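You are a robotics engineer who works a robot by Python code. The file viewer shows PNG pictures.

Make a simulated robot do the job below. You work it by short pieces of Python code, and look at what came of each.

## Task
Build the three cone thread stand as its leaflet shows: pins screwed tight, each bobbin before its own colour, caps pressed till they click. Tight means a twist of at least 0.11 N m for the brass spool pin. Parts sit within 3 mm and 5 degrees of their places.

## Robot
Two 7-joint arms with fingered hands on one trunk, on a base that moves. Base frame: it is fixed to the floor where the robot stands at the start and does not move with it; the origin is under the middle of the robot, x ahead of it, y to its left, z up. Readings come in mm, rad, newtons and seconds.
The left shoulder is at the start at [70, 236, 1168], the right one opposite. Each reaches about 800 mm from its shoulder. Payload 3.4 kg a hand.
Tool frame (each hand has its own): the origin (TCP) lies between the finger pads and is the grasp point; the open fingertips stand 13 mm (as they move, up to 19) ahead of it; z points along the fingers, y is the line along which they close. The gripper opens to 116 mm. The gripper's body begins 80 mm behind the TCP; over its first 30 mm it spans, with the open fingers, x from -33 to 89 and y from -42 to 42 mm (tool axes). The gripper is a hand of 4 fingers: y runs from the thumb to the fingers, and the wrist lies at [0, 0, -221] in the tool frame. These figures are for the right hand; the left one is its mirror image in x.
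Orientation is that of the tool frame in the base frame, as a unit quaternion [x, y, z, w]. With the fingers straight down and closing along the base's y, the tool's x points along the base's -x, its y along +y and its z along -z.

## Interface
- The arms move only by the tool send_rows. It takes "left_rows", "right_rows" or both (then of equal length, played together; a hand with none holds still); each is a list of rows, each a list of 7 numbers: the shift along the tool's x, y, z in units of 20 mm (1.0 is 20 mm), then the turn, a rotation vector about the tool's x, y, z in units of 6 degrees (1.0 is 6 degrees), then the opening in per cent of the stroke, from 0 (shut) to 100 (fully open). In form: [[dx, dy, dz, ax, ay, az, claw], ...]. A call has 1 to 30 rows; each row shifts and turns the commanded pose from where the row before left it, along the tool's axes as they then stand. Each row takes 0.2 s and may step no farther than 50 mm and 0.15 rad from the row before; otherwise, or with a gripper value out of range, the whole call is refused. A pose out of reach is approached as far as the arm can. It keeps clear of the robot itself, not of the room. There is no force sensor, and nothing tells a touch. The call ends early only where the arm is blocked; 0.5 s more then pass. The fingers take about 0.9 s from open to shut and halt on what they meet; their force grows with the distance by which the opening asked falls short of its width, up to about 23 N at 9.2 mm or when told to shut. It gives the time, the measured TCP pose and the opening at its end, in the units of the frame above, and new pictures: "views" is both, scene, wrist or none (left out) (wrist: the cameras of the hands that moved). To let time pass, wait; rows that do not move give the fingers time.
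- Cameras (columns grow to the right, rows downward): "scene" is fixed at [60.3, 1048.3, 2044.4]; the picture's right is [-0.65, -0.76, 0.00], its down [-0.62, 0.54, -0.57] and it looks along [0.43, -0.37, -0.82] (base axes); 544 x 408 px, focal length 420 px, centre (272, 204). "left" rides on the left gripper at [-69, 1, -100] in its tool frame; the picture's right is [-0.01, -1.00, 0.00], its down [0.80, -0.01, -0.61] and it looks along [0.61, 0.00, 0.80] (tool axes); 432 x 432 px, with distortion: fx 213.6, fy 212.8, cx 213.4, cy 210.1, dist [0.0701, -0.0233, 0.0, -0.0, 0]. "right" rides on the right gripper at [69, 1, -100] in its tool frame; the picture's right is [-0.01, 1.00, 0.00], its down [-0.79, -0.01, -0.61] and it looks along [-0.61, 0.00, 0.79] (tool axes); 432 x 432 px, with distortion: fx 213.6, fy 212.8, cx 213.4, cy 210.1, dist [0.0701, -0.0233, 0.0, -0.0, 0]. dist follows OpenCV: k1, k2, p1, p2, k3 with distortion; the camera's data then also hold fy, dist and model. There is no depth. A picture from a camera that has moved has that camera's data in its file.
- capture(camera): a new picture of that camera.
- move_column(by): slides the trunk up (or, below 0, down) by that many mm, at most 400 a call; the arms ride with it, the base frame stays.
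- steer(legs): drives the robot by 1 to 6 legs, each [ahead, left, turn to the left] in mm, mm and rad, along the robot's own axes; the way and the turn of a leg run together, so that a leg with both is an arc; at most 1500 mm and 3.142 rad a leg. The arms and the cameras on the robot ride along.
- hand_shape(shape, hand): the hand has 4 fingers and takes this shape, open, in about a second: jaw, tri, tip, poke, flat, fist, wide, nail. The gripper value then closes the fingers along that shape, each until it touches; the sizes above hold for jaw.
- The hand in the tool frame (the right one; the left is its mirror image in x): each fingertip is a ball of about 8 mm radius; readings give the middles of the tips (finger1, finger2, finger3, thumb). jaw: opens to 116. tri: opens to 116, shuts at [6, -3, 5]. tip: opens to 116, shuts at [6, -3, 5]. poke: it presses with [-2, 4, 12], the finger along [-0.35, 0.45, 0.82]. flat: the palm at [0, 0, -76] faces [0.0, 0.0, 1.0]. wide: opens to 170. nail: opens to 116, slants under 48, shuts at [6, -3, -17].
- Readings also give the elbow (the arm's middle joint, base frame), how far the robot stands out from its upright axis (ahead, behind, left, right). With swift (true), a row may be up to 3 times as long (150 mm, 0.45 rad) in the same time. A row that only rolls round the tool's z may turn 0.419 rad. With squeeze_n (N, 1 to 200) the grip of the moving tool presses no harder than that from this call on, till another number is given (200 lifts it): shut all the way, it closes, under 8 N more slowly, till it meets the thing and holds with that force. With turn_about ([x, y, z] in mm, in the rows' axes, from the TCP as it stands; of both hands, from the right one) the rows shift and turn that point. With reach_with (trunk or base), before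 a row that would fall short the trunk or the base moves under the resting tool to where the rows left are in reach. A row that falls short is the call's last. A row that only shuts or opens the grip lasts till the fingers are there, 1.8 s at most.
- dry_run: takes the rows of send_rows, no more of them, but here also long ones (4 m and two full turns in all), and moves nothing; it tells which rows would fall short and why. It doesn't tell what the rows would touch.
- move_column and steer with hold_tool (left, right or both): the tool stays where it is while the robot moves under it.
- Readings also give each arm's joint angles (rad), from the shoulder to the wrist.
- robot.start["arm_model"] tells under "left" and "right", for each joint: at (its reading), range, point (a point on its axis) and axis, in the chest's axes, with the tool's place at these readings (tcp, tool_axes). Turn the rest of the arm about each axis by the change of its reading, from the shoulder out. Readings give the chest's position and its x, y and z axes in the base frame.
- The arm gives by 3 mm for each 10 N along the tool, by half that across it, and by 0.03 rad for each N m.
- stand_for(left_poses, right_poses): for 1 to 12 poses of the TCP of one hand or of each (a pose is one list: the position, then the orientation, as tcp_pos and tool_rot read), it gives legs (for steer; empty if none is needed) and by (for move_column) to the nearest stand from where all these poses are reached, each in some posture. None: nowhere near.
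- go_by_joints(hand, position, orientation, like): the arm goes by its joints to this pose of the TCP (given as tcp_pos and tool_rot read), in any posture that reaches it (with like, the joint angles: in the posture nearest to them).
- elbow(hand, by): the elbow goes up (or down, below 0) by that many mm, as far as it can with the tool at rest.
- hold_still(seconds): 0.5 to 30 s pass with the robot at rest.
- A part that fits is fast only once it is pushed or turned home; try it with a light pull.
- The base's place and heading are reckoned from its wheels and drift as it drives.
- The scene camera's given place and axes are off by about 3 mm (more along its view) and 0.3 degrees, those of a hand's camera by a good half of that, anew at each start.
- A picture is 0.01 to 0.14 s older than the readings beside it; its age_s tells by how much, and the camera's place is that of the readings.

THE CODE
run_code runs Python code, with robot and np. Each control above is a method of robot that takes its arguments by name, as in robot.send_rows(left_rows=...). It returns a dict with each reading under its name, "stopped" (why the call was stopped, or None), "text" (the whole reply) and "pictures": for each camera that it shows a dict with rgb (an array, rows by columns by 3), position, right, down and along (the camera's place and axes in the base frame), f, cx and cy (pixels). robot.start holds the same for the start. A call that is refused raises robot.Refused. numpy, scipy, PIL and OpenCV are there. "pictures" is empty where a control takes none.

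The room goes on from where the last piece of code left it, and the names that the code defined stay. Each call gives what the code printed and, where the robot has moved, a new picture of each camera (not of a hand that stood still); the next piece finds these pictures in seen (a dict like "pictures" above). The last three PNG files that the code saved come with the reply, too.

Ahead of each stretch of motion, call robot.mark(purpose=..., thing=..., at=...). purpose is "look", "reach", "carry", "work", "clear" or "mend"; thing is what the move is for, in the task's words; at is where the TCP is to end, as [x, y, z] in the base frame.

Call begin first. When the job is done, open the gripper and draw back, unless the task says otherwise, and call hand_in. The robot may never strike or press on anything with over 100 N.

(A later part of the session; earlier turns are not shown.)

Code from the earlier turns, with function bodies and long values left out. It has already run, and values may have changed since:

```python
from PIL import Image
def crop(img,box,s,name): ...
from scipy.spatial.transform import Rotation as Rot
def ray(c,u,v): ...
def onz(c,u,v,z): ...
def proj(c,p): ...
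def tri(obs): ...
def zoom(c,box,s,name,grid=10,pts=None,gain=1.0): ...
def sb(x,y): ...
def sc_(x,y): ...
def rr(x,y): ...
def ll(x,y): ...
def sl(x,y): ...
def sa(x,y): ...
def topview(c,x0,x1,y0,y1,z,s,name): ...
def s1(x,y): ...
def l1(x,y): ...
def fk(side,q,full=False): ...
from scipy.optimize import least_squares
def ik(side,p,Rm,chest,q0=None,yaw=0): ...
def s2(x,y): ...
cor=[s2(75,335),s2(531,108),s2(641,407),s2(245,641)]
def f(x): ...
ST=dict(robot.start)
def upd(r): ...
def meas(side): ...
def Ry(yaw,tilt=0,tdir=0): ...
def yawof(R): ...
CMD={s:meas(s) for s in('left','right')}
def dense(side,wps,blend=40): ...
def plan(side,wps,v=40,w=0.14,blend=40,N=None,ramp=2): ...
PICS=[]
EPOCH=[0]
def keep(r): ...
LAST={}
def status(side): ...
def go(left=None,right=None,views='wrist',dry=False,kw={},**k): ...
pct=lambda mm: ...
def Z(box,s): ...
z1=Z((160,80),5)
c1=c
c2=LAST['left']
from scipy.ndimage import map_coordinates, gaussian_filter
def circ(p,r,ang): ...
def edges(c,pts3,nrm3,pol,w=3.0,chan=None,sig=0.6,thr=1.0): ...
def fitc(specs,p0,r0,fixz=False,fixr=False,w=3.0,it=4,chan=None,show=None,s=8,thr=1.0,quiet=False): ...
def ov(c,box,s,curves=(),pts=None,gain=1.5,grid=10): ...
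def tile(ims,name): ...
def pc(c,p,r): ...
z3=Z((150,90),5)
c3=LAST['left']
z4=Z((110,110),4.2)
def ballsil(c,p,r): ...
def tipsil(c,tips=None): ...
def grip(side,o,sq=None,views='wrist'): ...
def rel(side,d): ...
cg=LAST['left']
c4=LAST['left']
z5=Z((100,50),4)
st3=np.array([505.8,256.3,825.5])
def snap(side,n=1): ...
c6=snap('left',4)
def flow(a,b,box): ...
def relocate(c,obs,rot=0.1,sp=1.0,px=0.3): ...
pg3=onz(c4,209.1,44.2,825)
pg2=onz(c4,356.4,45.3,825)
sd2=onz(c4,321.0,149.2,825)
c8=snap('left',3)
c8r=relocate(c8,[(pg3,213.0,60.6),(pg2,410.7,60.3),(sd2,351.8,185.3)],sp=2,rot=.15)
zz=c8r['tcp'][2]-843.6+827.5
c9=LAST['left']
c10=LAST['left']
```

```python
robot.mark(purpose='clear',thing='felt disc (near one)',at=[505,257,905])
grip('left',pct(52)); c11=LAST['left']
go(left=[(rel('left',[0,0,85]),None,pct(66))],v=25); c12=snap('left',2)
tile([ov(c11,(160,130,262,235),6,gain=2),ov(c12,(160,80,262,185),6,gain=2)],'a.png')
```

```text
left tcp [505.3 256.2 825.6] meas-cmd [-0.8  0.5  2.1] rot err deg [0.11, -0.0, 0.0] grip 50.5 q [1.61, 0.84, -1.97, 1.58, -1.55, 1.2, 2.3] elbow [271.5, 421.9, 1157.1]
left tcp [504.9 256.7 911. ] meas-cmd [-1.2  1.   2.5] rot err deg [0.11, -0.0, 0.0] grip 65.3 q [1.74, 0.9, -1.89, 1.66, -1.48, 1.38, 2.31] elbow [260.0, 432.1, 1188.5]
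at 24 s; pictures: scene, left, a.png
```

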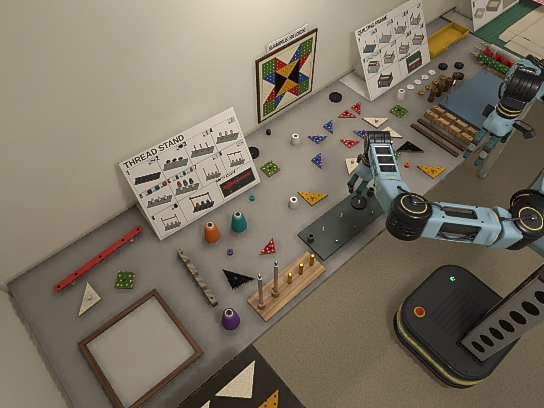

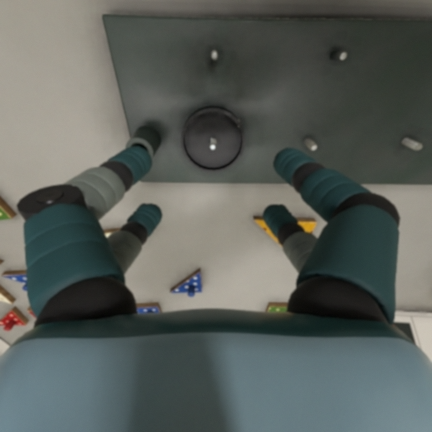

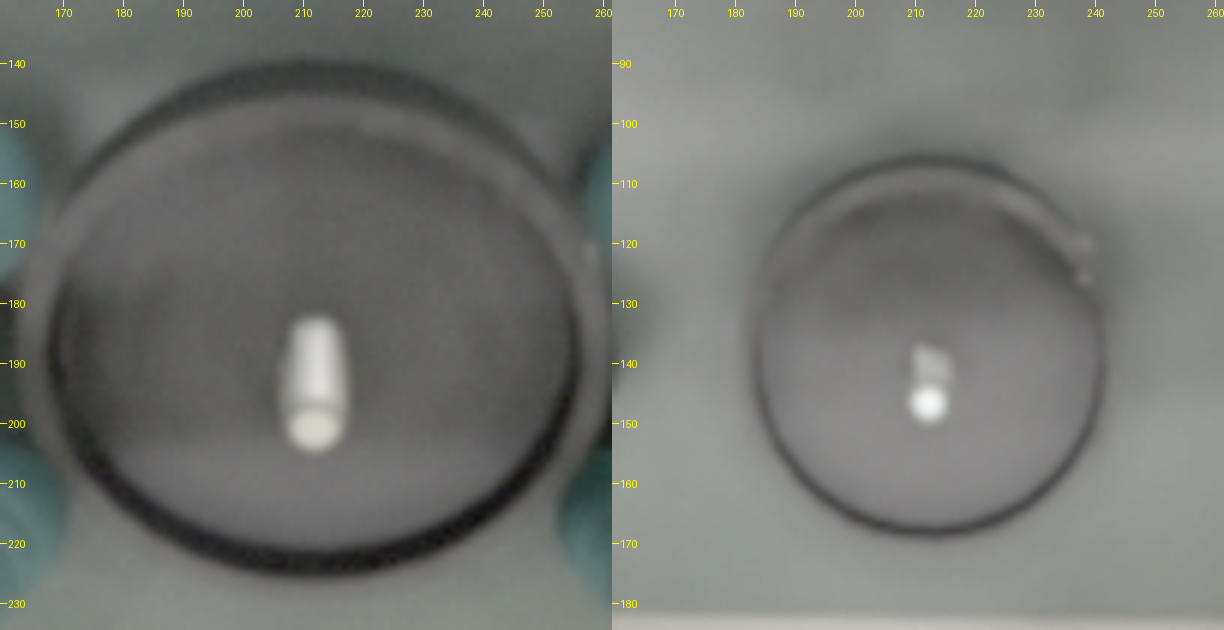

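```python
def zs(c,uvs,name,h=12,s=13,gain=1.5):
    ims=[]
    for q in uvs:
        cc=c
        if len(q)==3: cc,q=q[0],q[1:]
        u,v=int(round(q[0])),int(round(q[1]));ims.append(ov(cc,(u-h,v-h,u+h,v+h),s,pts=[q],grid=5,gain=gain))
    n=5;rows=[ims[i:i+n] for i in range(0,len(ims),n)];w=ims[0].width
    o=Image.new('RGB',(w*min(n,len(ims)),w*len(rows)))
    for j,rw in enumerate(rows):
        for i,im in enumerate(rw): o.paste(im,(i*w,j*w))
    o.save(name)
def blob(c,u,v,rad=5,frac=0.6,sign=1):
    "centroid of the bright (or dark) blob near u,v"
    from scipy.ndimage import label
    g=gaussian_filter(c['rgb'].astype(float).mean(2),.5)*sign;K=5
    for it in range(2):
        uu,vv=np.meshgrid(u+np.arange(-rad,rad+.01,1/K),v+np.arange(-rad,rad+.01,1/K))
        I=map_coordinates(g,[vv,uu],order=3,mode='nearest');core=np.hypot(uu-u,vv-v)<2.0
        hi=I[core].max();lo=np.percentile(I,25);m,n=label(I>lo+frac*(hi-lo));k=m[core][I[core].argmax()]
        u,v=uu[m==k].mean(),vv[m==k].mean()
    return float(u),float(v)
obs12={'peg3':blob(c12,214,55,7),'peg2':blob(c12,343,55,7),'stud3':blob(c12,212,147,6),'stud2':blob(c12,313.5,147,6),'stud1':blob(c12,417.5,147,6,.7)}
print(obs12)
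S3=snap('scene',6)
sobs={'peg1':blob(S3,336,240,3),'peg2':blob(S3,355,226,3),'stud1':(323.0,227.3),'stud2':(341,213.5),'sockL':(310.3,235.5),'sockR':(370.7,188.8),'cNL':(323.5,259.3),'cFL':(297.3,234.7),'cFR':(362.8,184.3),'cNR':(389.2,206.4)}
zs(c12,list(obs12.values())+[(103,14)],'a.png')
zs(S3,list(sobs.values()),'b.png',h=8,s=19)
```

```text
{'peg3': (213.98243243243243, 54.38040540540541), 'peg2': (342.5749855265645, 55.76485073958759), 'stud3': (212.3094809292456, 146.646719160105), 'stud2': (313.47879606879604, 147.18150286650285), 'stud1': (414.4470794052019, 144.9444695093724)}
at 24 s; pictures: a.png, b.png
```

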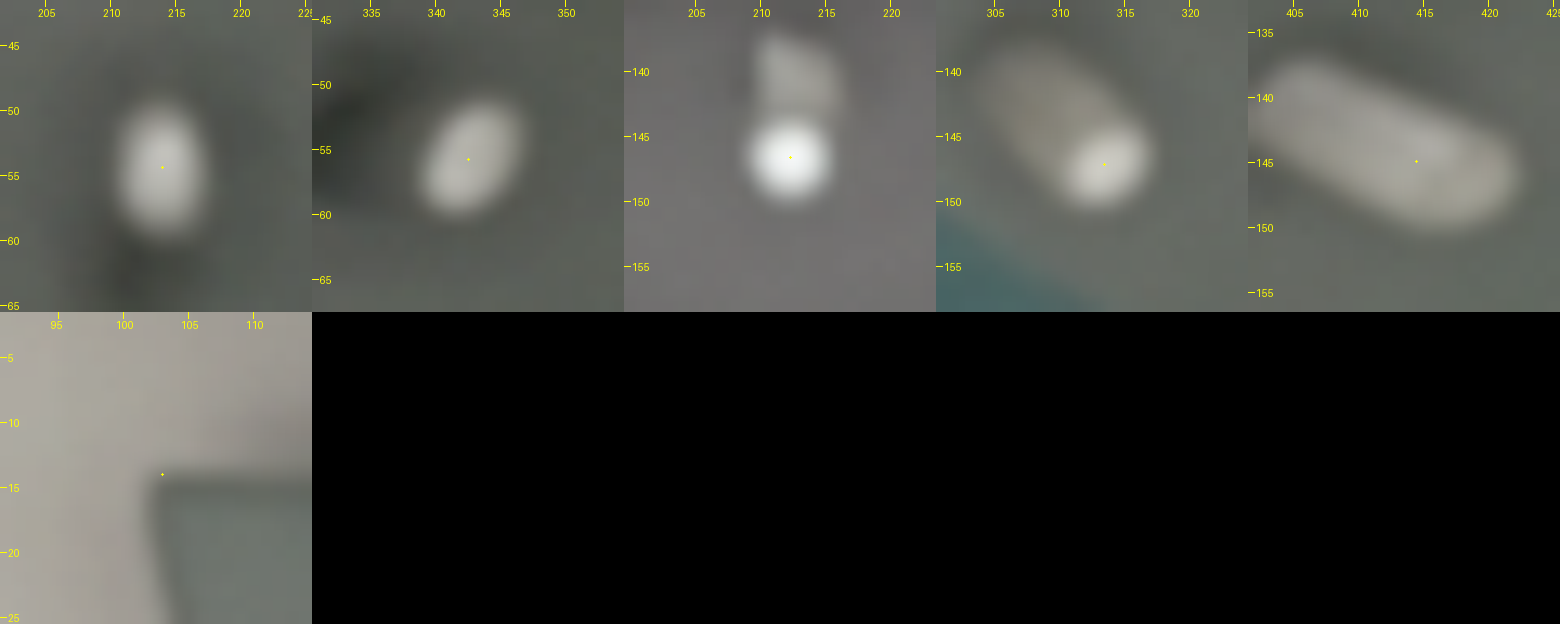

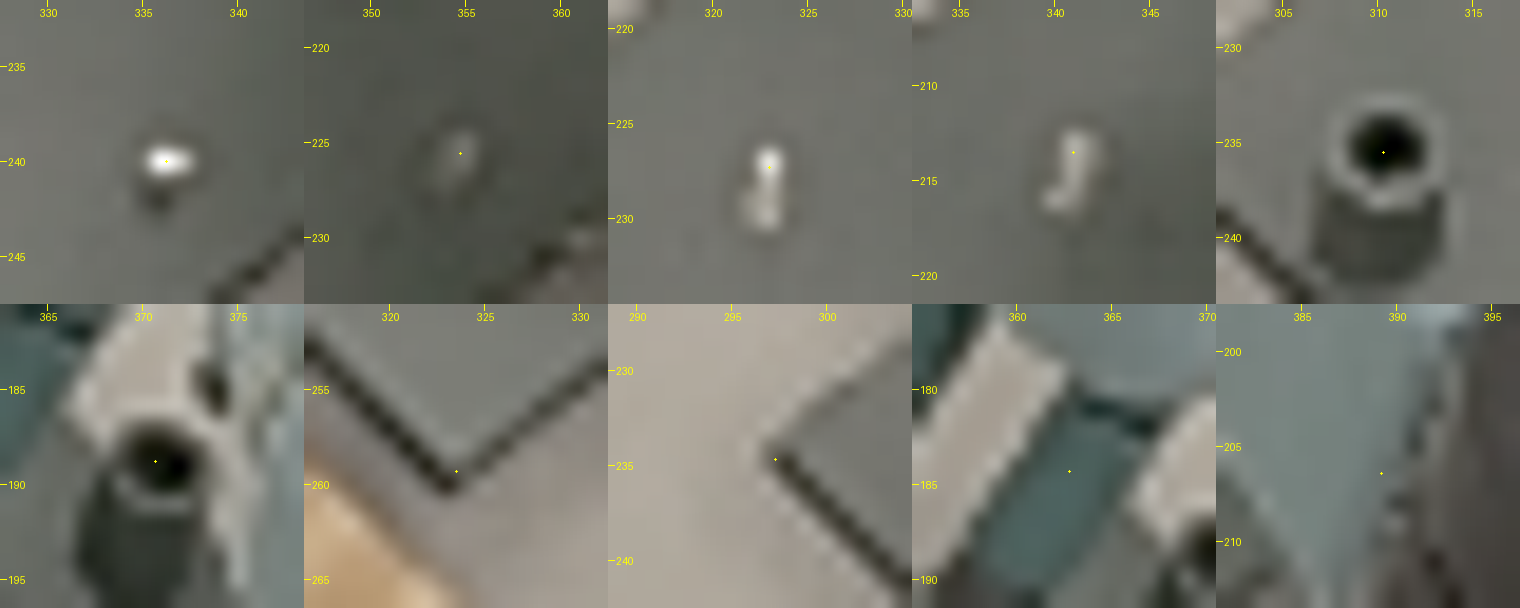

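```python
OBS=[]
def add(c,name,u,v,s=0.3): OBS.append((c['id'],name,float(u),float(v),s))
for i,c_ in enumerate(PICS[:3]): print(i,c_['cam'])
Sc,Rc,Lc=[[p for p in PICS[:3] if p['cam']==k][0] for k in('scene','right','left')]
for k,v in obs12.items():
    if k!='stud1': add(c12,k,*v,.2)
add(c12,'stud1',418.3,147.2,.5);add(c12,'cNR',103.3,16.3,.7)
add(c1,'peg3',380.6,126.3,.2);add(c1,'cNR',*z1(668,97),.7);add(c1,'sockR',*z1(688,575),.5)
add(c2,'stud3',417.3,243.4,.5);add(c2,'cNR',*z3(992,187),.7);add(c3,'cNR',*z4(1148,143),.7)
add(c4,'peg3',209.1,44.2,.2);add(c4,'peg2',356.4,45.3,.2);add(c4,'stud2',321.0,149.2,.2);add(c4,'sockR',*z5(105,408),.5)
add(c6,'peg3',210.0,51.5);add(c6,'peg2',415.3,52.2,.5);add(c6,'stud2',353.6,182.3)
add(c8,'peg3',213.0,60.6);add(c8,'peg2',410.7,60.3,.5);add(c8,'stud2',351.8,185.3)
add(c11,'stud3',*blob(c11,212,201,7,.75));add(c11,'peg3',*blob(c11,214,65,10))
add(Lc,'peg1',*blob(Lc,159,37,4));add(Lc,'peg2',*blob(Lc,221.5,38.5,4));add(Lc,'peg3',*blob(Lc,284,39.5,4));add(Lc,'cNR',*ll(988,168),.7);add(Lc,'cNL',*ll(338,158),.7)
add(Rc,'peg1',*rr(1217,190),.5);add(Rc,'peg3',*rr(870,194),.5);add(Rc,'cNR',*rr(722,145),.7);add(Rc,'sockR',*rr(737,304),.5);add(Rc,'sockL',*rr(1293,299),.7);add(Rc,'cFR',*rr(683,332),.7)
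add(Rc,'dishB',*rr(322,679),.6);add(Rc,'sl2',*rr(680,662),.4);add(Rc,'cream',*rr(512,427),.7);add(Rc,'yellow',*rr(155,107),.7)
for k,v in dict(peg1=(336.3,240),stud1=(323,227.1),stud2=(341.2,213),sockL=(310.5,235.2),sockR=(371,188.9),cNL=(323.2,259),cFL=(297.3,234.5),cFR=(362.8,184.3),cNR=(389.2,206.4),dishB=sc_(477,187),sl2=sc_(277,378),cream=sc_(624,488),yellow=sc_(1029,542)).items(): add(Sc,k,*v,.4)
PT={}
def camfix(c,mount,noise,ep):
    "camera in the world frame"
    d=dict(c);A=np.stack([c['right'],c['down'],c['along']],1);p=np.array(c['position'],float)
    p=p+A@mount[:3];A=A@Rot.from_rotvec(np.radians(mount[3:])).as_matrix()
    if c['cam']!='scene':
        Q=Rot.from_rotvec(np.radians(noise[3:])).as_matrix();t=c['tcp']+noise[:3];p=t+Q@(p-c['tcp']);A=Q@A;R=Q@c['R']
        E=Rot.from_euler('z',ep[2],degrees=True).as_matrix();o=np.array([500,300,0.]);sh=np.array([ep[0],ep[1],0])
        p=E@(p-o)+o+sh;A=E@A;d['tcp']=E@(t-o)+o+sh;d['R']=E@R
    d['position']=p;d['right'],d['down'],d['along']=A.T;return d
MOUNT={k:np.zeros(6) for k in('scene','left','right')};NOISE={};EP={0:np.zeros(3)}
def W(c): return camfix(c,MOUNT[c['cam']],NOISE.get(c['id'],np.zeros(6)),EP.get(c['epoch'],np.zeros(3)))
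PRI=[]
def plateprior(T):
    r=[]
    for a in('stud','peg'):
        r+=list((T[a+'1']+T[a+'3']-2*T[a+'2'])/.05)
    r+=list(((T['stud1']-T['stud3'])-(T['peg1']-T['peg3']))/.05)
    r+=list((T['sockL']+T['sockR']-2*T['stud2'])[:2]/.05)
    e=(T['stud1']-T['stud3']);e=e/np.linalg.norm(e)
    r+=[np.cross(e,T['sockL']-T['sockR'])[2]/.05,e@(T['stud2']-T['peg2'])/.05,(T['stud1']-T['stud3'])[2]/.2,(T['sockL']-T['sockR'])[2]/.3,(T['cNL']-T['cNR'])[2]/.3,(T['cFL']-T['cNR'])[2]/.3,(T['cFR']-T['cNR'])[2]/.3]
    return r
PRI.append(plateprior)
def BA(verbose=True):
    names=sorted({o[1] for o in OBS});ids=sorted({o[0] for o in OBS if PICS[o[0]]['cam']!='scene'});eps=sorted({PICS[i]['epoch'] for i in ids}-{0})
    for n in names:
        if n not in PT:
            ob=[(W(PICS[o[0]]),o[2],o[3]) for o in OBS if o[1]==n];PT[n]=tri(ob)[0] if len(ob)>1 else onz(*ob[0],810)
    x0=np.concatenate([PT[n] for n in names]+[MOUNT[k] for k in MOUNT]+[NOISE.get(i,np.zeros(6)) for i in ids]+[EP.get(e,np.zeros(3)) for e in eps])
    by={}
    for o in OBS: by.setdefault(o[0],[]).append(o)
    def un(x):
        T={n:x[3*i:3*i+3] for i,n in enumerate(names)};k=3*len(names);M={c:x[k+6*i:k+6*i+6] for i,c in enumerate(MOUNT)};k+=18
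        N={c:x[k+6*i:k+6*i+6] for i,c in enumerate(ids)};k+=6*len(ids);E={e:x[k+3*i:k+3*i+3] for i,e in enumerate(eps)};E[0]=np.zeros(3);return T,M,N,E
    def f(x):
        T,M,N,E=un(x);r=[]
        for i,os_ in by.items():
            c=PICS[i];d=camfix(c,M[c['cam']],N.get(i),E.get(c['epoch']))
            r.append(((np.atleast_2d(proj(d,[T[o[1]] for o in os_]))-[o[2:4] for o in os_])/np.array([o[4] for o in os_])[:,None]).ravel())
        r.append(M['scene']/[3,3,6,.3,.3,.3]);r+=[M[k]/[1.7,1.7,3,.18,.18,.18] for k in('left','right')]
        r+=[n/[.8,.8,.8,.12,.12,.12] for n in N.values()];r+=[E[e]/[20,20,2] for e in eps]
        r+=[np.array(p(T),float) for p in PRI];r.append(np.array([(T[n][2]-830)/500 for n in names]))
        return np.concatenate(r)
    R_=least_squares(f,x0,loss='soft_l1',f_scale=2,x_scale='jac',max_nfev=40);T,M,N,E=un(R_.x);PT.update(T);MOUNT.update(M);NOISE.update(N);EP.update(E)
    if verbose:
        for k in M: print(k,M[k])
        print('epochs',EP)
        for o in OBS:
            e=proj(W(PICS[o[0]]),PT[o[1]])-o[2:4]
            if np.abs(e).max()>2.5*o[4]: print('res',o[0],PICS[o[0]]['cam'],o[1],e)
BA()
for k,v in PT.items(): print(k,v)
print({k:v[:3] for k,v in NOISE.items()})
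```

```text
0 scene
1 right
2 left
scene [ 1.75  2.45  2.58 -0.2   0.1   0.27]
left [-0.21  0.27  0.09 -0.08 -0.12  0.56]
right [ 0.46 -0.08  2.4   0.01 -0.11  0.23]
epochs {0: array([0., 0., 0.])}
res 22 left stud3 [-0.1  -0.92]
res 22 left stud1 [1.93 0.8 ]
res 1 right sockL [-2.41  0.77]
cFL [552.26 505.92 809.44]
cFR [550.41 177.58 809.44]
cNL [427.82 506.82 809.49]
cNR [422.95 180.84 809.44]
cream [636.91  71.82 805.87]
dishB [955.39 -94.21 803.43]
peg1 [445.61 430.5  829.56]
peg2 [444.13 343.33 827.61]
peg3 [442.67 256.16 825.66]
sl2 [879.48 215.42 835.62]
sockL [509.11 488.67 840.96]
sockR [503.85 195.02 840.92]
stud1 [508.04 429.01 832.07]
stud2 [506.48 341.85 830.12]
stud3 [504.94 254.68 828.18]
yellow [ 399.5  -123.21  802.31]
{1: array([ 0.09,  0.11, -0.15]), 2: array([-0.27, -0.74, -1.15]), 4: array([-0.16,  0.33, -1.32]), 5: array([-0.68,  0.39, -0.02]), 6: array([ 0.63, -0.21,  0.05]), 9: array([ 0.16, -0.95, -0.26]), 11: array([-0.33,  0.04,  0.62]), 17: array([ 0.48, -0.36,  1.69]), 20: array([ 1.03,  0.04, -0.01]), 22: array([-0.43,  0.03,  0.43])}
at 24 s; pictures: none, as the robot has not moved
```

```python
def camfix(c,mount,noise,ep):
    d=dict(c);A=np.stack([c['right'],c['down'],c['along']],1);p=np.array(c['position'],float)
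    p=p+A@mount[:3];A=A@Rot.from_rotvec(np.radians(mount[3:6])).as_matrix()
    if c['cam']!='scene':
        d['f']=c['f']+mount[6];d['fy']=c['fy']+mount[6];d['cx']=c['cx']+mount[7];d['cy']=c['cy']+mount[8];d['dist']=c['dist']+np.array([mount[9]/100,0,0,0,0])
        Q=Rot.from_rotvec(np.radians(noise[3:])).as_matrix();t=c['tcp']+noise[:3];p=t+Q@(p-c['tcp']);A=Q@A;R=Q@c['R']
        E=Rot.from_euler('z',ep[2],degrees=True).as_matrix();o=np.array([500,300,0.]);sh=np.array([ep[0],ep[1],0])
        p=E@(p-o)+o+sh;A=E@A;d['tcp']=E@(t-o)+o+sh;d['R']=E@R
    d['position']=p;d['right'],d['down'],d['along']=A.T;return d
MOUNT={k:np.zeros(10) for k in('scene','left','right')};NOISE.clear()
def plateprior(T):
    r=[]
    for a in('stud','peg'): r+=list((T[a+'1']+T[a+'3']-2*T[a+'2'])/.05)
    r+=list(((T['stud1']-T['stud3'])-(T['peg1']-T['peg3']))/.05)
    r+=list((T['sockL']+T['sockR']-2*T['stud2'])[:2]/.05)
    e=(T['stud1']-T['stud3']);e=e/np.linalg.norm(e)
    r+=[np.cross(e,T['sockL']-T['sockR'])[2]/.05,e@(T['stud2']-T['peg2'])/.05,(T['stud1']-T['stud3'])[2]/.05,(T['sockL']-T['sockR'])[2]/.05,(T['cNL']-T['cNR'])[2]/.1,(T['cFL']-T['cNR'])[2]/.1,(T['cFR']-T['cNR'])[2]/.1]
    return r
PRI[:]=[plateprior]
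SIG=dict(pos=.8,rot=.15)
def BA(verbose=True):
    names=sorted({o[1] for o in OBS});ids=sorted({o[0] for o in OBS if PICS[o[0]]['cam']!='scene'});eps=sorted({PICS[i]['epoch'] for i in ids}-{0})
    for n in names:
        if n not in PT:
            ob=[(W(PICS[o[0]]),o[2],o[3]) for o in OBS if o[1]==n];PT[n]=tri(ob)[0] if len(ob)>1 else onz(*ob[0],810)
    x0=np.concatenate([PT[n] for n in names]+[MOUNT[k] for k in MOUNT]+[NOISE.get(i,np.zeros(6)) for i in ids]+[EP.get(e,np.zeros(3)) for e in eps])
    by={}
    for o in OBS: by.setdefault(o[0],[]).append(o)
    def un(x):
        T={n:x[3*i:3*i+3] for i,n in enumerate(names)};k=3*len(names);M={c:x[k+10*i:k+10*i+10] for i,c in enumerate(MOUNT)};k+=30
        N={c:x[k+6*i:k+6*i+6] for i,c in enumerate(ids)};k+=6*len(ids);E={e:x[k+3*i:k+3*i+3] for i,e in enumerate(eps)};E[0]=np.zeros(3);return T,M,N,E
    cache={}
    def f(x):
        T,M,N,E=un(x);r=[]
        for i,os_ in by.items():
            c=PICS[i];pts=np.array([T[o[1]] for o in os_]);key=(i,M[c['cam']].tobytes(),pts.tobytes())+((N[i].tobytes(),E[c['epoch']].tobytes()) if i in N else ())
            if key not in cache:
                d=camfix(c,M[c['cam']],N.get(i),E.get(c['epoch']))
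                e=((np.atleast_2d(proj(d,pts))-[o[2:4] for o in os_])/np.array([o[4] for o in os_])[:,None]).ravel()
                cache[key]=np.sign(e)*np.sqrt(8*(np.sqrt(1+e*e/4)-1))
            r.append(cache[key])
        r.append(M['scene']/[3,3,6,.3,.3,.3,1,1,1,1]);r+=[M[k]/[1.7,1.7,3,.2,.2,.2,1,1,1,.7] for k in('left','right')]
        r+=[n/([SIG['pos']]*3+[SIG['rot']]*3) for n in N.values()];r+=[E[e]/[20,20,2] for e in eps]
        r+=[np.array(p(T),float) for p in PRI];r.append(np.array([(T[n][2]-830)/500 for n in names]))
        return np.concatenate(r)
    x=x0
    for it in range(8):
        r0=f(x);J=np.stack([(f(x+1e-3*e)-r0)/1e-3 for e in np.eye(len(x))],1);dx=-np.linalg.solve(J.T@J+1e-6*np.eye(len(x)),J.T@r0);x=x+dx;cache.clear()
        if np.abs(dx).max()<.02: break
    T,M,N,E=un(x);PT.update(T);MOUNT.update(M);NOISE.update(N);EP.update(E)
    sd=np.sqrt(np.diag(np.linalg.inv(J.T@J+1e-6*np.eye(len(x)))));SD.update(un(sd)[0])
    if verbose:
        print('chi2',(f(x)**2).sum(),'dof',len(r0)-len(x))
        for k in M: print(k,M[k])
        print('epochs',EP)
        for o in OBS:
            e=proj(W(PICS[o[0]]),PT[o[1]])-o[2:4]
            if np.abs(e).max()>2.5*o[4]: print('res',o[0],PICS[o[0]]['cam'],o[1],e)
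SD={}
BA()
for k,v in PT.items(): print(k,v,SD[k])
print({k:v for k,v in NOISE.items()})
```

```text
chi2 39.38322123862187 dof 90
scene [-0.36  1.99 -3.52 -0.35  0.05 -0.    0.    0.    0.    0.  ]
left [ 0.34  1.16  0.81  0.02 -0.05  0.18  0.41 -0.33  0.4  -0.03]
right [ 0.11  0.07  1.55  0.03 -0.03  0.08  0.53 -0.15 -0.09  0.46]
epochs {0: array([0., 0., 0.])}
cFL [551.64 509.67 808.08] [1.87 1.9  2.23]
cFR [551.27 179.46 808.08] [1.63 1.56 2.23]
cNL [426.81 509.04 808.09] [1.18 1.31 2.23]
cNR [423.89 181.39 808.08] [0.72 0.74 2.23]
cream [639.01  73.44 803.34] [2.55 2.23 3.98]
dishB [959.35 -91.61 800.44] [4.61 3.76 5.01]
peg1 [445.12 432.73 825.56] [0.8  0.81 2.18]
peg2 [444.14 344.76 825.56] [0.71 0.67 2.18]
peg3 [443.16 256.8  825.57] [0.69 0.64 2.18]
sl2 [882.33 218.65 832.53] [3.01 1.94 3.55]
sockL [508.91 492.68 839.23] [0.91 0.99 2.26]
sockR [505.61 195.44 839.23] [0.79 0.74 2.26]
stud1 [508.24 432.02 826.75] [0.83 0.83 2.23]
stud2 [507.26 344.06 826.75] [0.76 0.69 2.23]
stud3 [506.29 256.1  826.75] [0.75 0.67 2.23]
yellow [ 401.18 -123.38  800.61] [2.34 3.74 5.83]
{1: array([ 0.08,  0.02, -0.08,  0.01,  0.02, -0.05]), 2: array([-0.1 , -0.1 , -0.26, -0.  ,  0.02,  0.01]), 4: array([ 0.26,  0.03, -0.36, -0.02, -0.01, -0.03]), 5: array([-0.24, -0.14,  0.15,  0.03, -0.02,  0.05]), 6: array([ 0.93, -0.63, -0.15, -0.01, -0.01, -0.04]), 9: array([-0.15, -0.54, -0.31, -0.12,  0.  ,  0.05]), 11: array([-0.76,  0.3 , -0.16, -0.  ,  0.  , -0.09]), 17: array([ 0.08, -0.09,  0.81,  0.05,  0.02, -0.08]), 20: array([ 0.57,  0.41,  0.26,  0.  ,  0.  , -0.05]), 22: array([-0.54,  0.64,  0.13,  0.11,  0.07,  0.07])}
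at 24 s; pictures: none, as the robot has not moved
```

```python
ZT=796.;SW=W(S3)
items={'orange cone':(sb(250,324),80),'teal cone':(sb(389,270),80),'purple cone':(sb(344,764),80),
'teal bob':(sb(460,186),12),'purple bob':(sb(350,458),12),'sl1':(sb(668,196),36),'sl2':(sc_(277,378),36),'sl3':(sc_(808,153),36),
'dishB':(sc_(477,187),4),'dishC':(sc_(62,464),4),'cap':(sc_(143,355),15),'mast1 base':(sb(577,660),30),'mast2 base':(sb(507,720),30),
'bar L':(sl(264,480),20),'bar R':(sl(620,221),20),'bar mid':(sl(450,345),20),'leaf BL':(cor[3],0),'leaf BR':(cor[2],0)}
POS={k:onz(SW,*uv,ZT+h) for k,(uv,h) in items.items()}
for k,v in POS.items(): print(k,v)
print('pins',tri([(SW,*sb(764,478)),(W(Lc),*ll(172,110))]),tri([(SW,*sb(708,524)),(W(Lc),*ll(52,110))]))
print('wall',onz(SW,270,128,ZT),onz(SW,100,224,ZT))
q=lambda R:Rot.from_matrix(R).as_quat().tolist()
r=robot.stand_for(left_poses=[[948,388,812]+q(Ry(0)),[948,340,900]+q(Ry(0))],right_poses=[[959,-92,811]+q(Ry(180)),[959,-92,900]+q(Ry(180))]);print(r['text'])
```

```text
orange cone [740.7  730.91 876.  ]
teal cone [714.59 635.82 876.  ]
purple cone [463.99 865.15 876.  ]
teal bob [776.53 527.72 808.  ]
purple bob [651.93 723.67 808.  ]
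sl1 [659.64 431.72 832.  ]
sl2 [882.91 218.05 832.  ]
sl3 [ 779.65 -309.94  832.  ]
dishB [959.12 -91.37 800.  ]
dishC [946.82 387.21 800.  ]
cap [987.12 268.82 811.  ]
mast1 base [440.12 708.02 826.  ]
mast2 base [438.68 765.56 826.  ]
bar L [ 900.17 1208.    816.  ]
bar R [922.83 911.73 816.  ]
bar mid [ 911.28 1059.78  816.  ]
leaf BL [845.68 871.66 796.  ]
leaf BR [818.58 454.06 796.  ]
pins (array([442.33, 550.91, 867.63]), [0.3, 0.3]) (array([441.61, 599.61, 868.19]), [0.2, 0.2])
wall [1004.14  244.11  796.  ] [1038.55  998.56  796.  ]
legs: [[375.0, 150.0, 0.0]]
by: -100.0
at 24 s; pictures: scene
```

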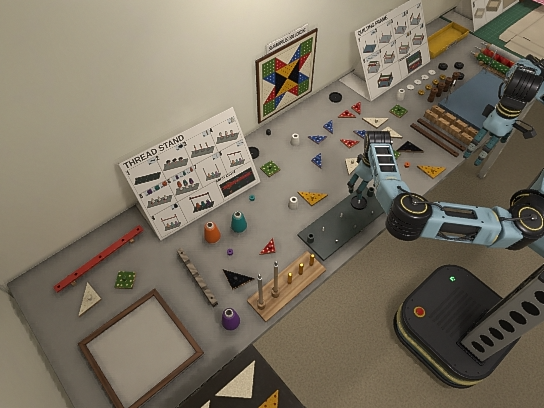

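```python
def drive(legs,**k):
    p0=np.array(ST['robot x, y, heading']);r=upd(robot.steer(legs=legs,**k));EPOCH[0]+=1
    EP[EPOCH[0]]=EP[EPOCH[0]-1].copy()
    p1=np.array(ST['robot x, y, heading']);Q=Rot.from_euler('z',p1[2]-p0[2]).as_matrix()
    for s in CMD:
        p,R=CMD[s];pn=Q@(p-[p0[0],p0[1],0])+[p1[0],p1[1],0];CMD[s]=(pn,Q@R)
    keep(r);print('base',p1,'stopped',r['stopped']);[status(s) for s in CMD];return r
robot.mark(purpose='reach',thing='felt discs (the two far ones)',at=[870,342,911])
r=drive([[365,85,0]]);print(r['text'])
c13=snap('left',2);r13=snap('right',2)
```

```text
base [364.6   84.5   -0.01] stopped None
left tcp [870.6 338.3 908.6] meas-cmd [-5.34  4.63  0.1 ] rot err deg [0.12, 0.11, 0.46] grip 65.3 q [1.75, 0.9, -1.89, 1.67, -1.48, 1.38, 2.31] elbow [626.6, 518.5, 1188.7]
right tcp [ 649.3  119.6 1137.5] meas-cmd [-1.21  0.4   0.3 ] rot err deg [-0.11, 0.12, 0.57] grip 116.0 q [1.73, 0.06, -1.06, 1.85, 1.89, -2.02, 0.33] elbow [700.6, -148.7, 1222.2]
t: 26.9
left_tcp_pos: [870.6, 338.3, 908.6]
left_tool_rot: [1.0, -0.003, -0.001, -0.001]
left_grip_width: 65.3
left_shape: jaw
left_fingertips: [[-19.9, 40.9, 5.3], [19.3, 40.5, 5.2], [18.8, -40.4, 4.4], [-18.2, -41.7, 4.5]]
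left_joint angles: [1.747, 0.904, -1.89, 1.669, -1.484, 1.382, 2.311]
left_elbow: [626.6, 518.5, 1188.7]
right_tcp_pos: [649.3, 119.6, 1137.5]
right_tool_rot: [0.002, 1.0, -0.002, -0.002]
right_grip_width: 116.0
right_shape: jaw
right_fingertips: [[19.9, 65.2, 4.7], [-18.6, 66.2, 4.8], [-19.3, -65.4, 5.8], [18.6, -67.0, 4.7]]
right_joint angles: [1.731, 0.065, -1.058, 1.848, 1.894, -2.018, 0.328]
right_elbow: [700.6, -148.7, 1222.2]
trunk travel left (down, up): [-671.0, 269.0]
robot x, y, heading: [364.6, 84.5, -0.01]
stands out: [556.0, 263.0, 508.0, 300.0]
chest position: [371.8, 86.2, 1164.6]
chest axes: [[1.0, -0.0063, -0.0058], [0.0063, 1.0, -0.0021], [0.0058, 0.0021, 1.0]]
at 27 s; pictures: scene, right, left
```

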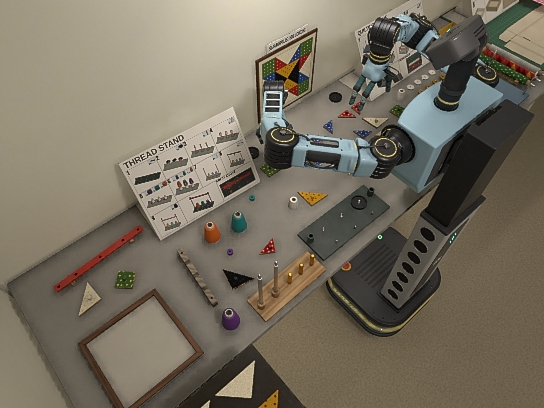

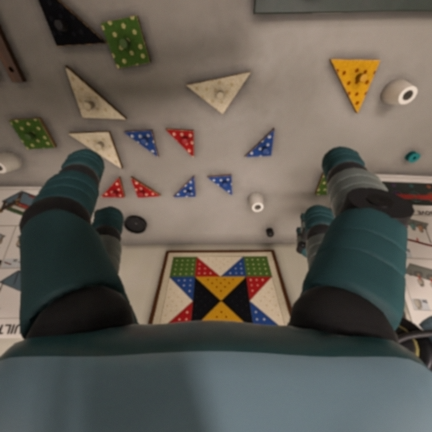

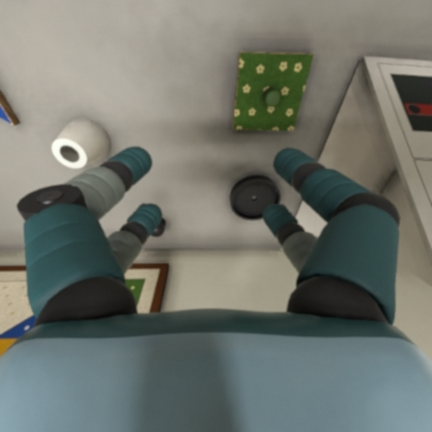

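```python
def resync(side,off=(-1,0.5,1.8)):
    p,R=meas(side);Rc_=CMD[side][1]
    dz=Rot.from_matrix(R@Rc_.T).as_rotvec()[2]
    CMD[side]=(p-np.array(off),Rot.from_euler('z',dz).as_matrix()@Rc_)
resync('left');resync('right',(-1,0,0))
S4=snap('scene',4)
zoom(c13,(200,30,432,290),4.2,'a.png',10,gain=1.4)
zoom(r13,(0,0,432,280),3.4,'b.png',20,gain=1.4)
zoom(S4,(340,10,544,300),3.6,'c.png',20,gain=1.4)
```

```text
at 27 s; pictures: a.png, b.png, c.png
```

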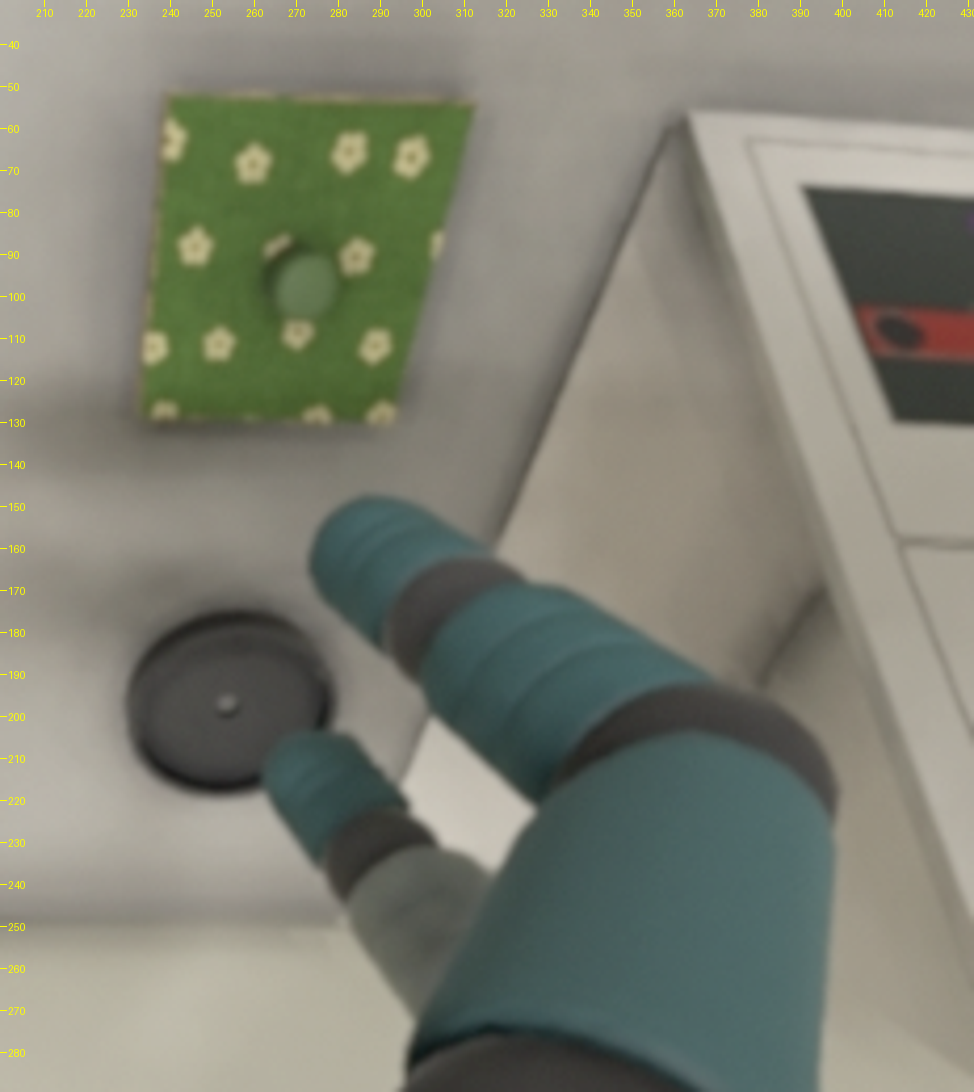

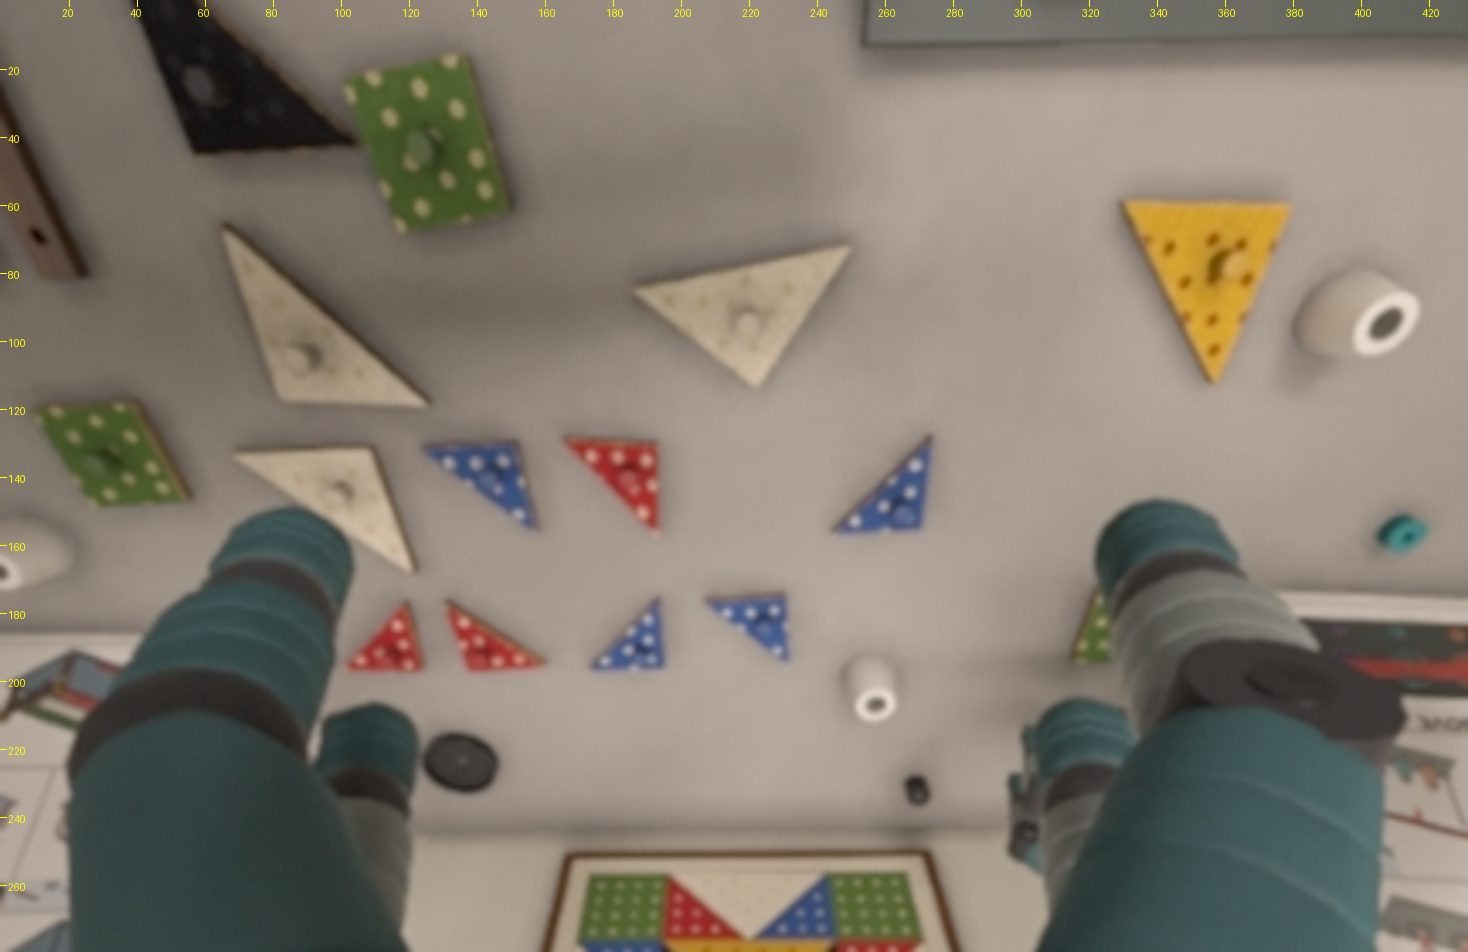

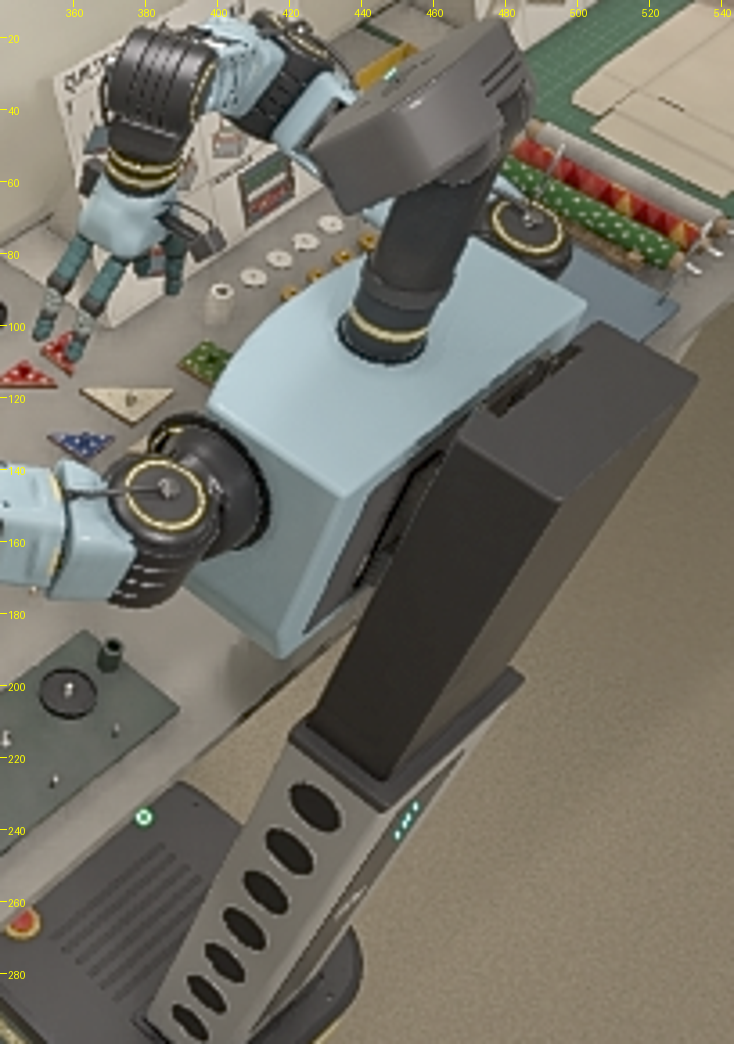

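```python
def M_(c): return camfix(c,MOUNT[c['cam']],np.zeros(6),np.zeros(3))   # robot's present frame, mount corrected
cL,cR=M_(c13),M_(r13)
dC=onz(cL,*blob(c13,253.3,197,4),797.5);dB=onz(cR,*blob(r13,135.3,223.3,3),797.5)
print('dishC',dC,'dishB',dB,'corner',onz(cL,363,56,799))
o,d=ray(cL,431.5,264);A=onz(cL,363,56,799)
for y in(440,445,450):print(o+d*(y-o[1])/d[1])
print('sl2',tri([(cL,*blob(c13,68.5,153,9,.5,-1)),(cR,*blob(r13,257,207,4,.5,-1))]))
SW=W(S4)
for uv in[(418,191),(434,147),(397,122)]:
    o,d=ray(SW,*uv);print('trunk',o+d*(86+150-o[1])/d[1])
go(left=[([935,342,870],Ry(0),pct(62)),([947,386,848],)],right=[([830,20,1000],Ry(180),pct(80)),([958,-92,880],None,pct(62))],dry=True)
```

```text
dishC [945.33 385.29 797.5 ] dishB [955.27 -94.24 797.5 ] corner [814.14 453.73 799.  ]
[889.35 440.   940.68]
[893.41 445.   937.37]
[897.47 450.   934.06]
sl2 (array([877.9 , 217.73, 834.23]), [0.2, 0.2])
trunk [ 335.17  236.   1038.29]
trunk [ 347.85  236.   1220.69]
trunk [ 472.16  236.   1219.02]
14 rows
every row is in reach
left fingertips at the last pose, as now bent (base frame): [[926.0, 344.0, 847.0], [964.0, 345.0, 847.0], [964.0, 426.0, 847.0], [927.0, 426.0, 847.0]]
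right fingertips at the last pose, as now bent (base frame): [[935.0, -27.0, 876.0], [973.0, -27.0, 876.0], [973.0, -159.0, 876.0], [935.0, -159.0, 876.0]]
at 27 s; pictures: scene
```

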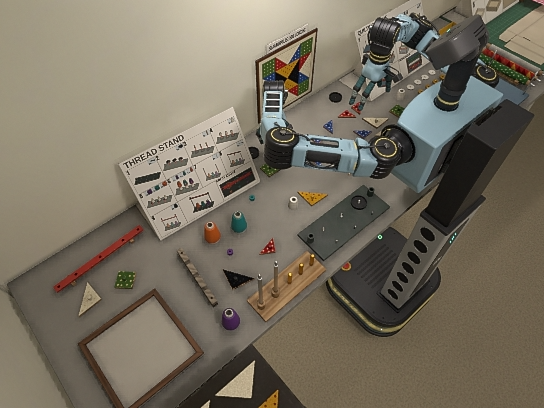

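```python
robot.mark(purpose='reach',thing='felt discs (the two far ones)',at=[946,385,810])
go(left=[([938,340,865],Ry(0),pct(62)),([946,384,842],)],right=[([830,10,990],Ry(180),pct(80)),([957,-94,862],None,pct(62))],views='both')
c14=snap('left',2);r14=snap('right',2)
tile([ov(c14,(160,110,270,220),6),ov(r14,(160,100,270,210),6)],'a.png')
```

```text
left tcp [944.2 383.1 846. ] meas-cmd [-1.8 -0.9  4. ] rot err deg [0.0, 0.23, 0.11] grip 62.4 q [1.56, 0.71, -1.88, 1.13, -1.44, 1.28, 1.99] elbow [661.8, 475.6, 1150.5]
right tcp [954.3 -95.6 862.4] meas-cmd [-2.7 -1.6  0.4] rot err deg [0.11, 0.11, -0.11] grip 62.2 q [1.44, 0.45, -1.6, 1.07, 1.51, -1.44, -0.95] elbow [688.2, -245.2, 1130.8]
at 30 s; pictures: scene, right, left, a.png
```

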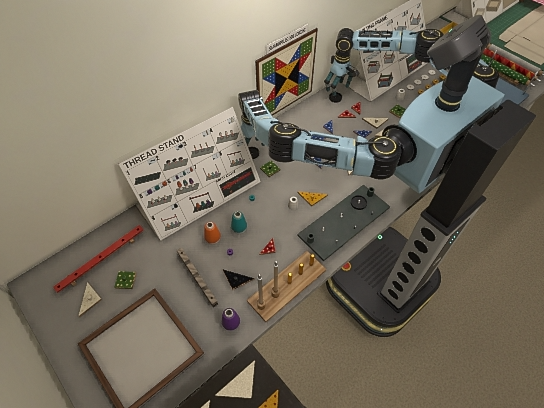

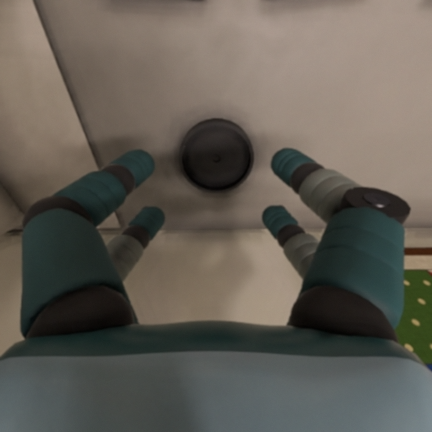

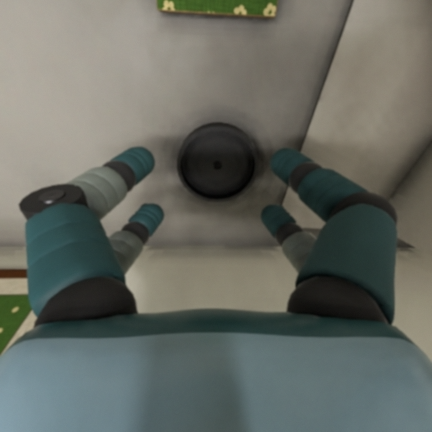

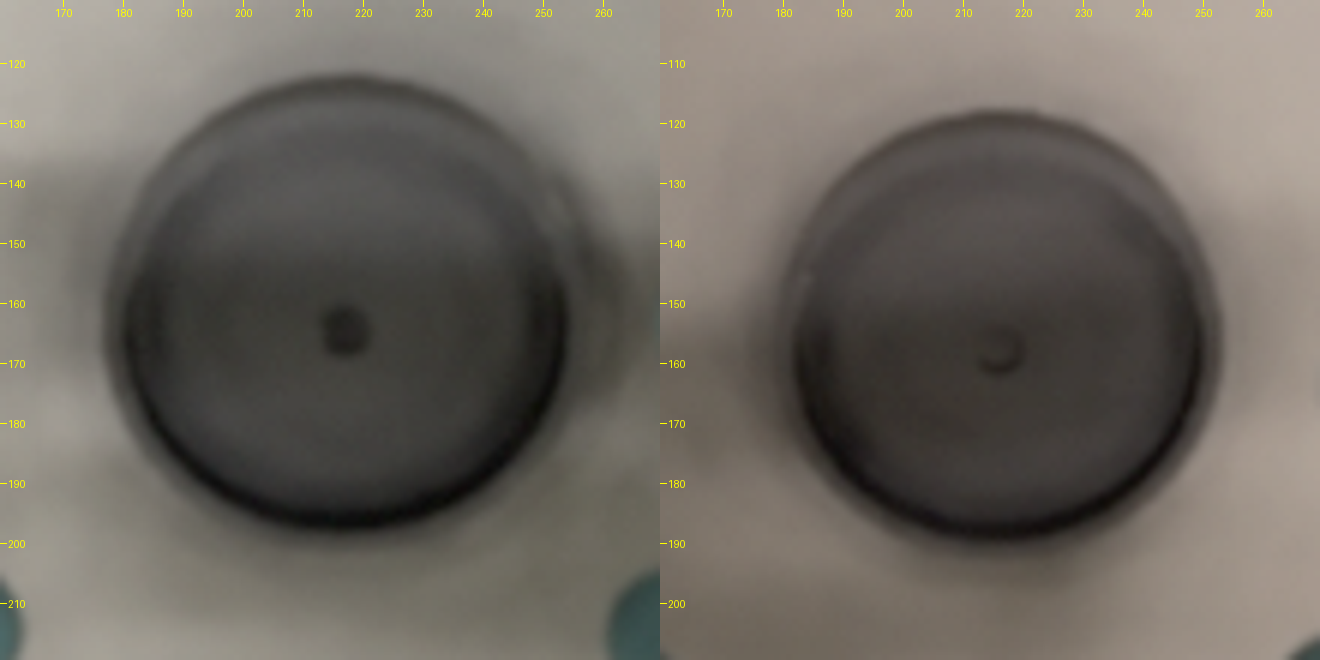

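```python
cL,cR=M_(c14),M_(r14)
dC=onz(cL,216.9,164.7,798);dB=onz(cR,216.1,157.8,798);print(dC,dB,onz(M_(cg),211,187.6,798)-cg['tcp'])
dl=dC-cL['tcp'];dl[2]=811-cL['tcp'][2];dr=dB-cR['tcp'];dr[2]=811.3-cR['tcp'][2];print(dl,dr)
go(left=[(rel('left',dl*[1,1,.4]),None,pct(58)),(rel('left',dl),None,pct(56))],right=[(rel('right',dr*[1,1,.5]),None,pct(58)),(rel('right',dr),None,pct(56))],v=16)
c15,r15=LAST['left'],LAST['right']
tile([ov(c15,(130,125,300,245),4.5),ov(r15,(130,125,300,245),4.5)],'a.png')
```

```text
[946.09 386.86 798.  ] [958.12 -92.77 798.  ] [  1.17  -1.03 -14.6 ]
[  1.89   3.76 -35.  ] [  3.82   2.83 -51.1 ]
left tcp [946.4 386.4 813.2] meas-cmd [-1.49 -1.36  6.2 ] rot err deg [-0.11, -0.11, 0.11] grip 55.4 q [1.48, 0.67, -1.88, 1.05, -1.44, 1.22, 1.95] elbow [667.9, 465.4, 1135.8]
right tcp [957.  -93.6 814.2] meas-cmd [-3.82 -2.43  3.3 ] rot err deg [0.23, -0.0, -0.23] grip 56.3 q [1.36, 0.38, -1.64, 0.94, 1.5, -1.34, -1.0] elbow [690.1, -227.8, 1107.1]
at 32 s; pictures: scene, right, left, a.png
```

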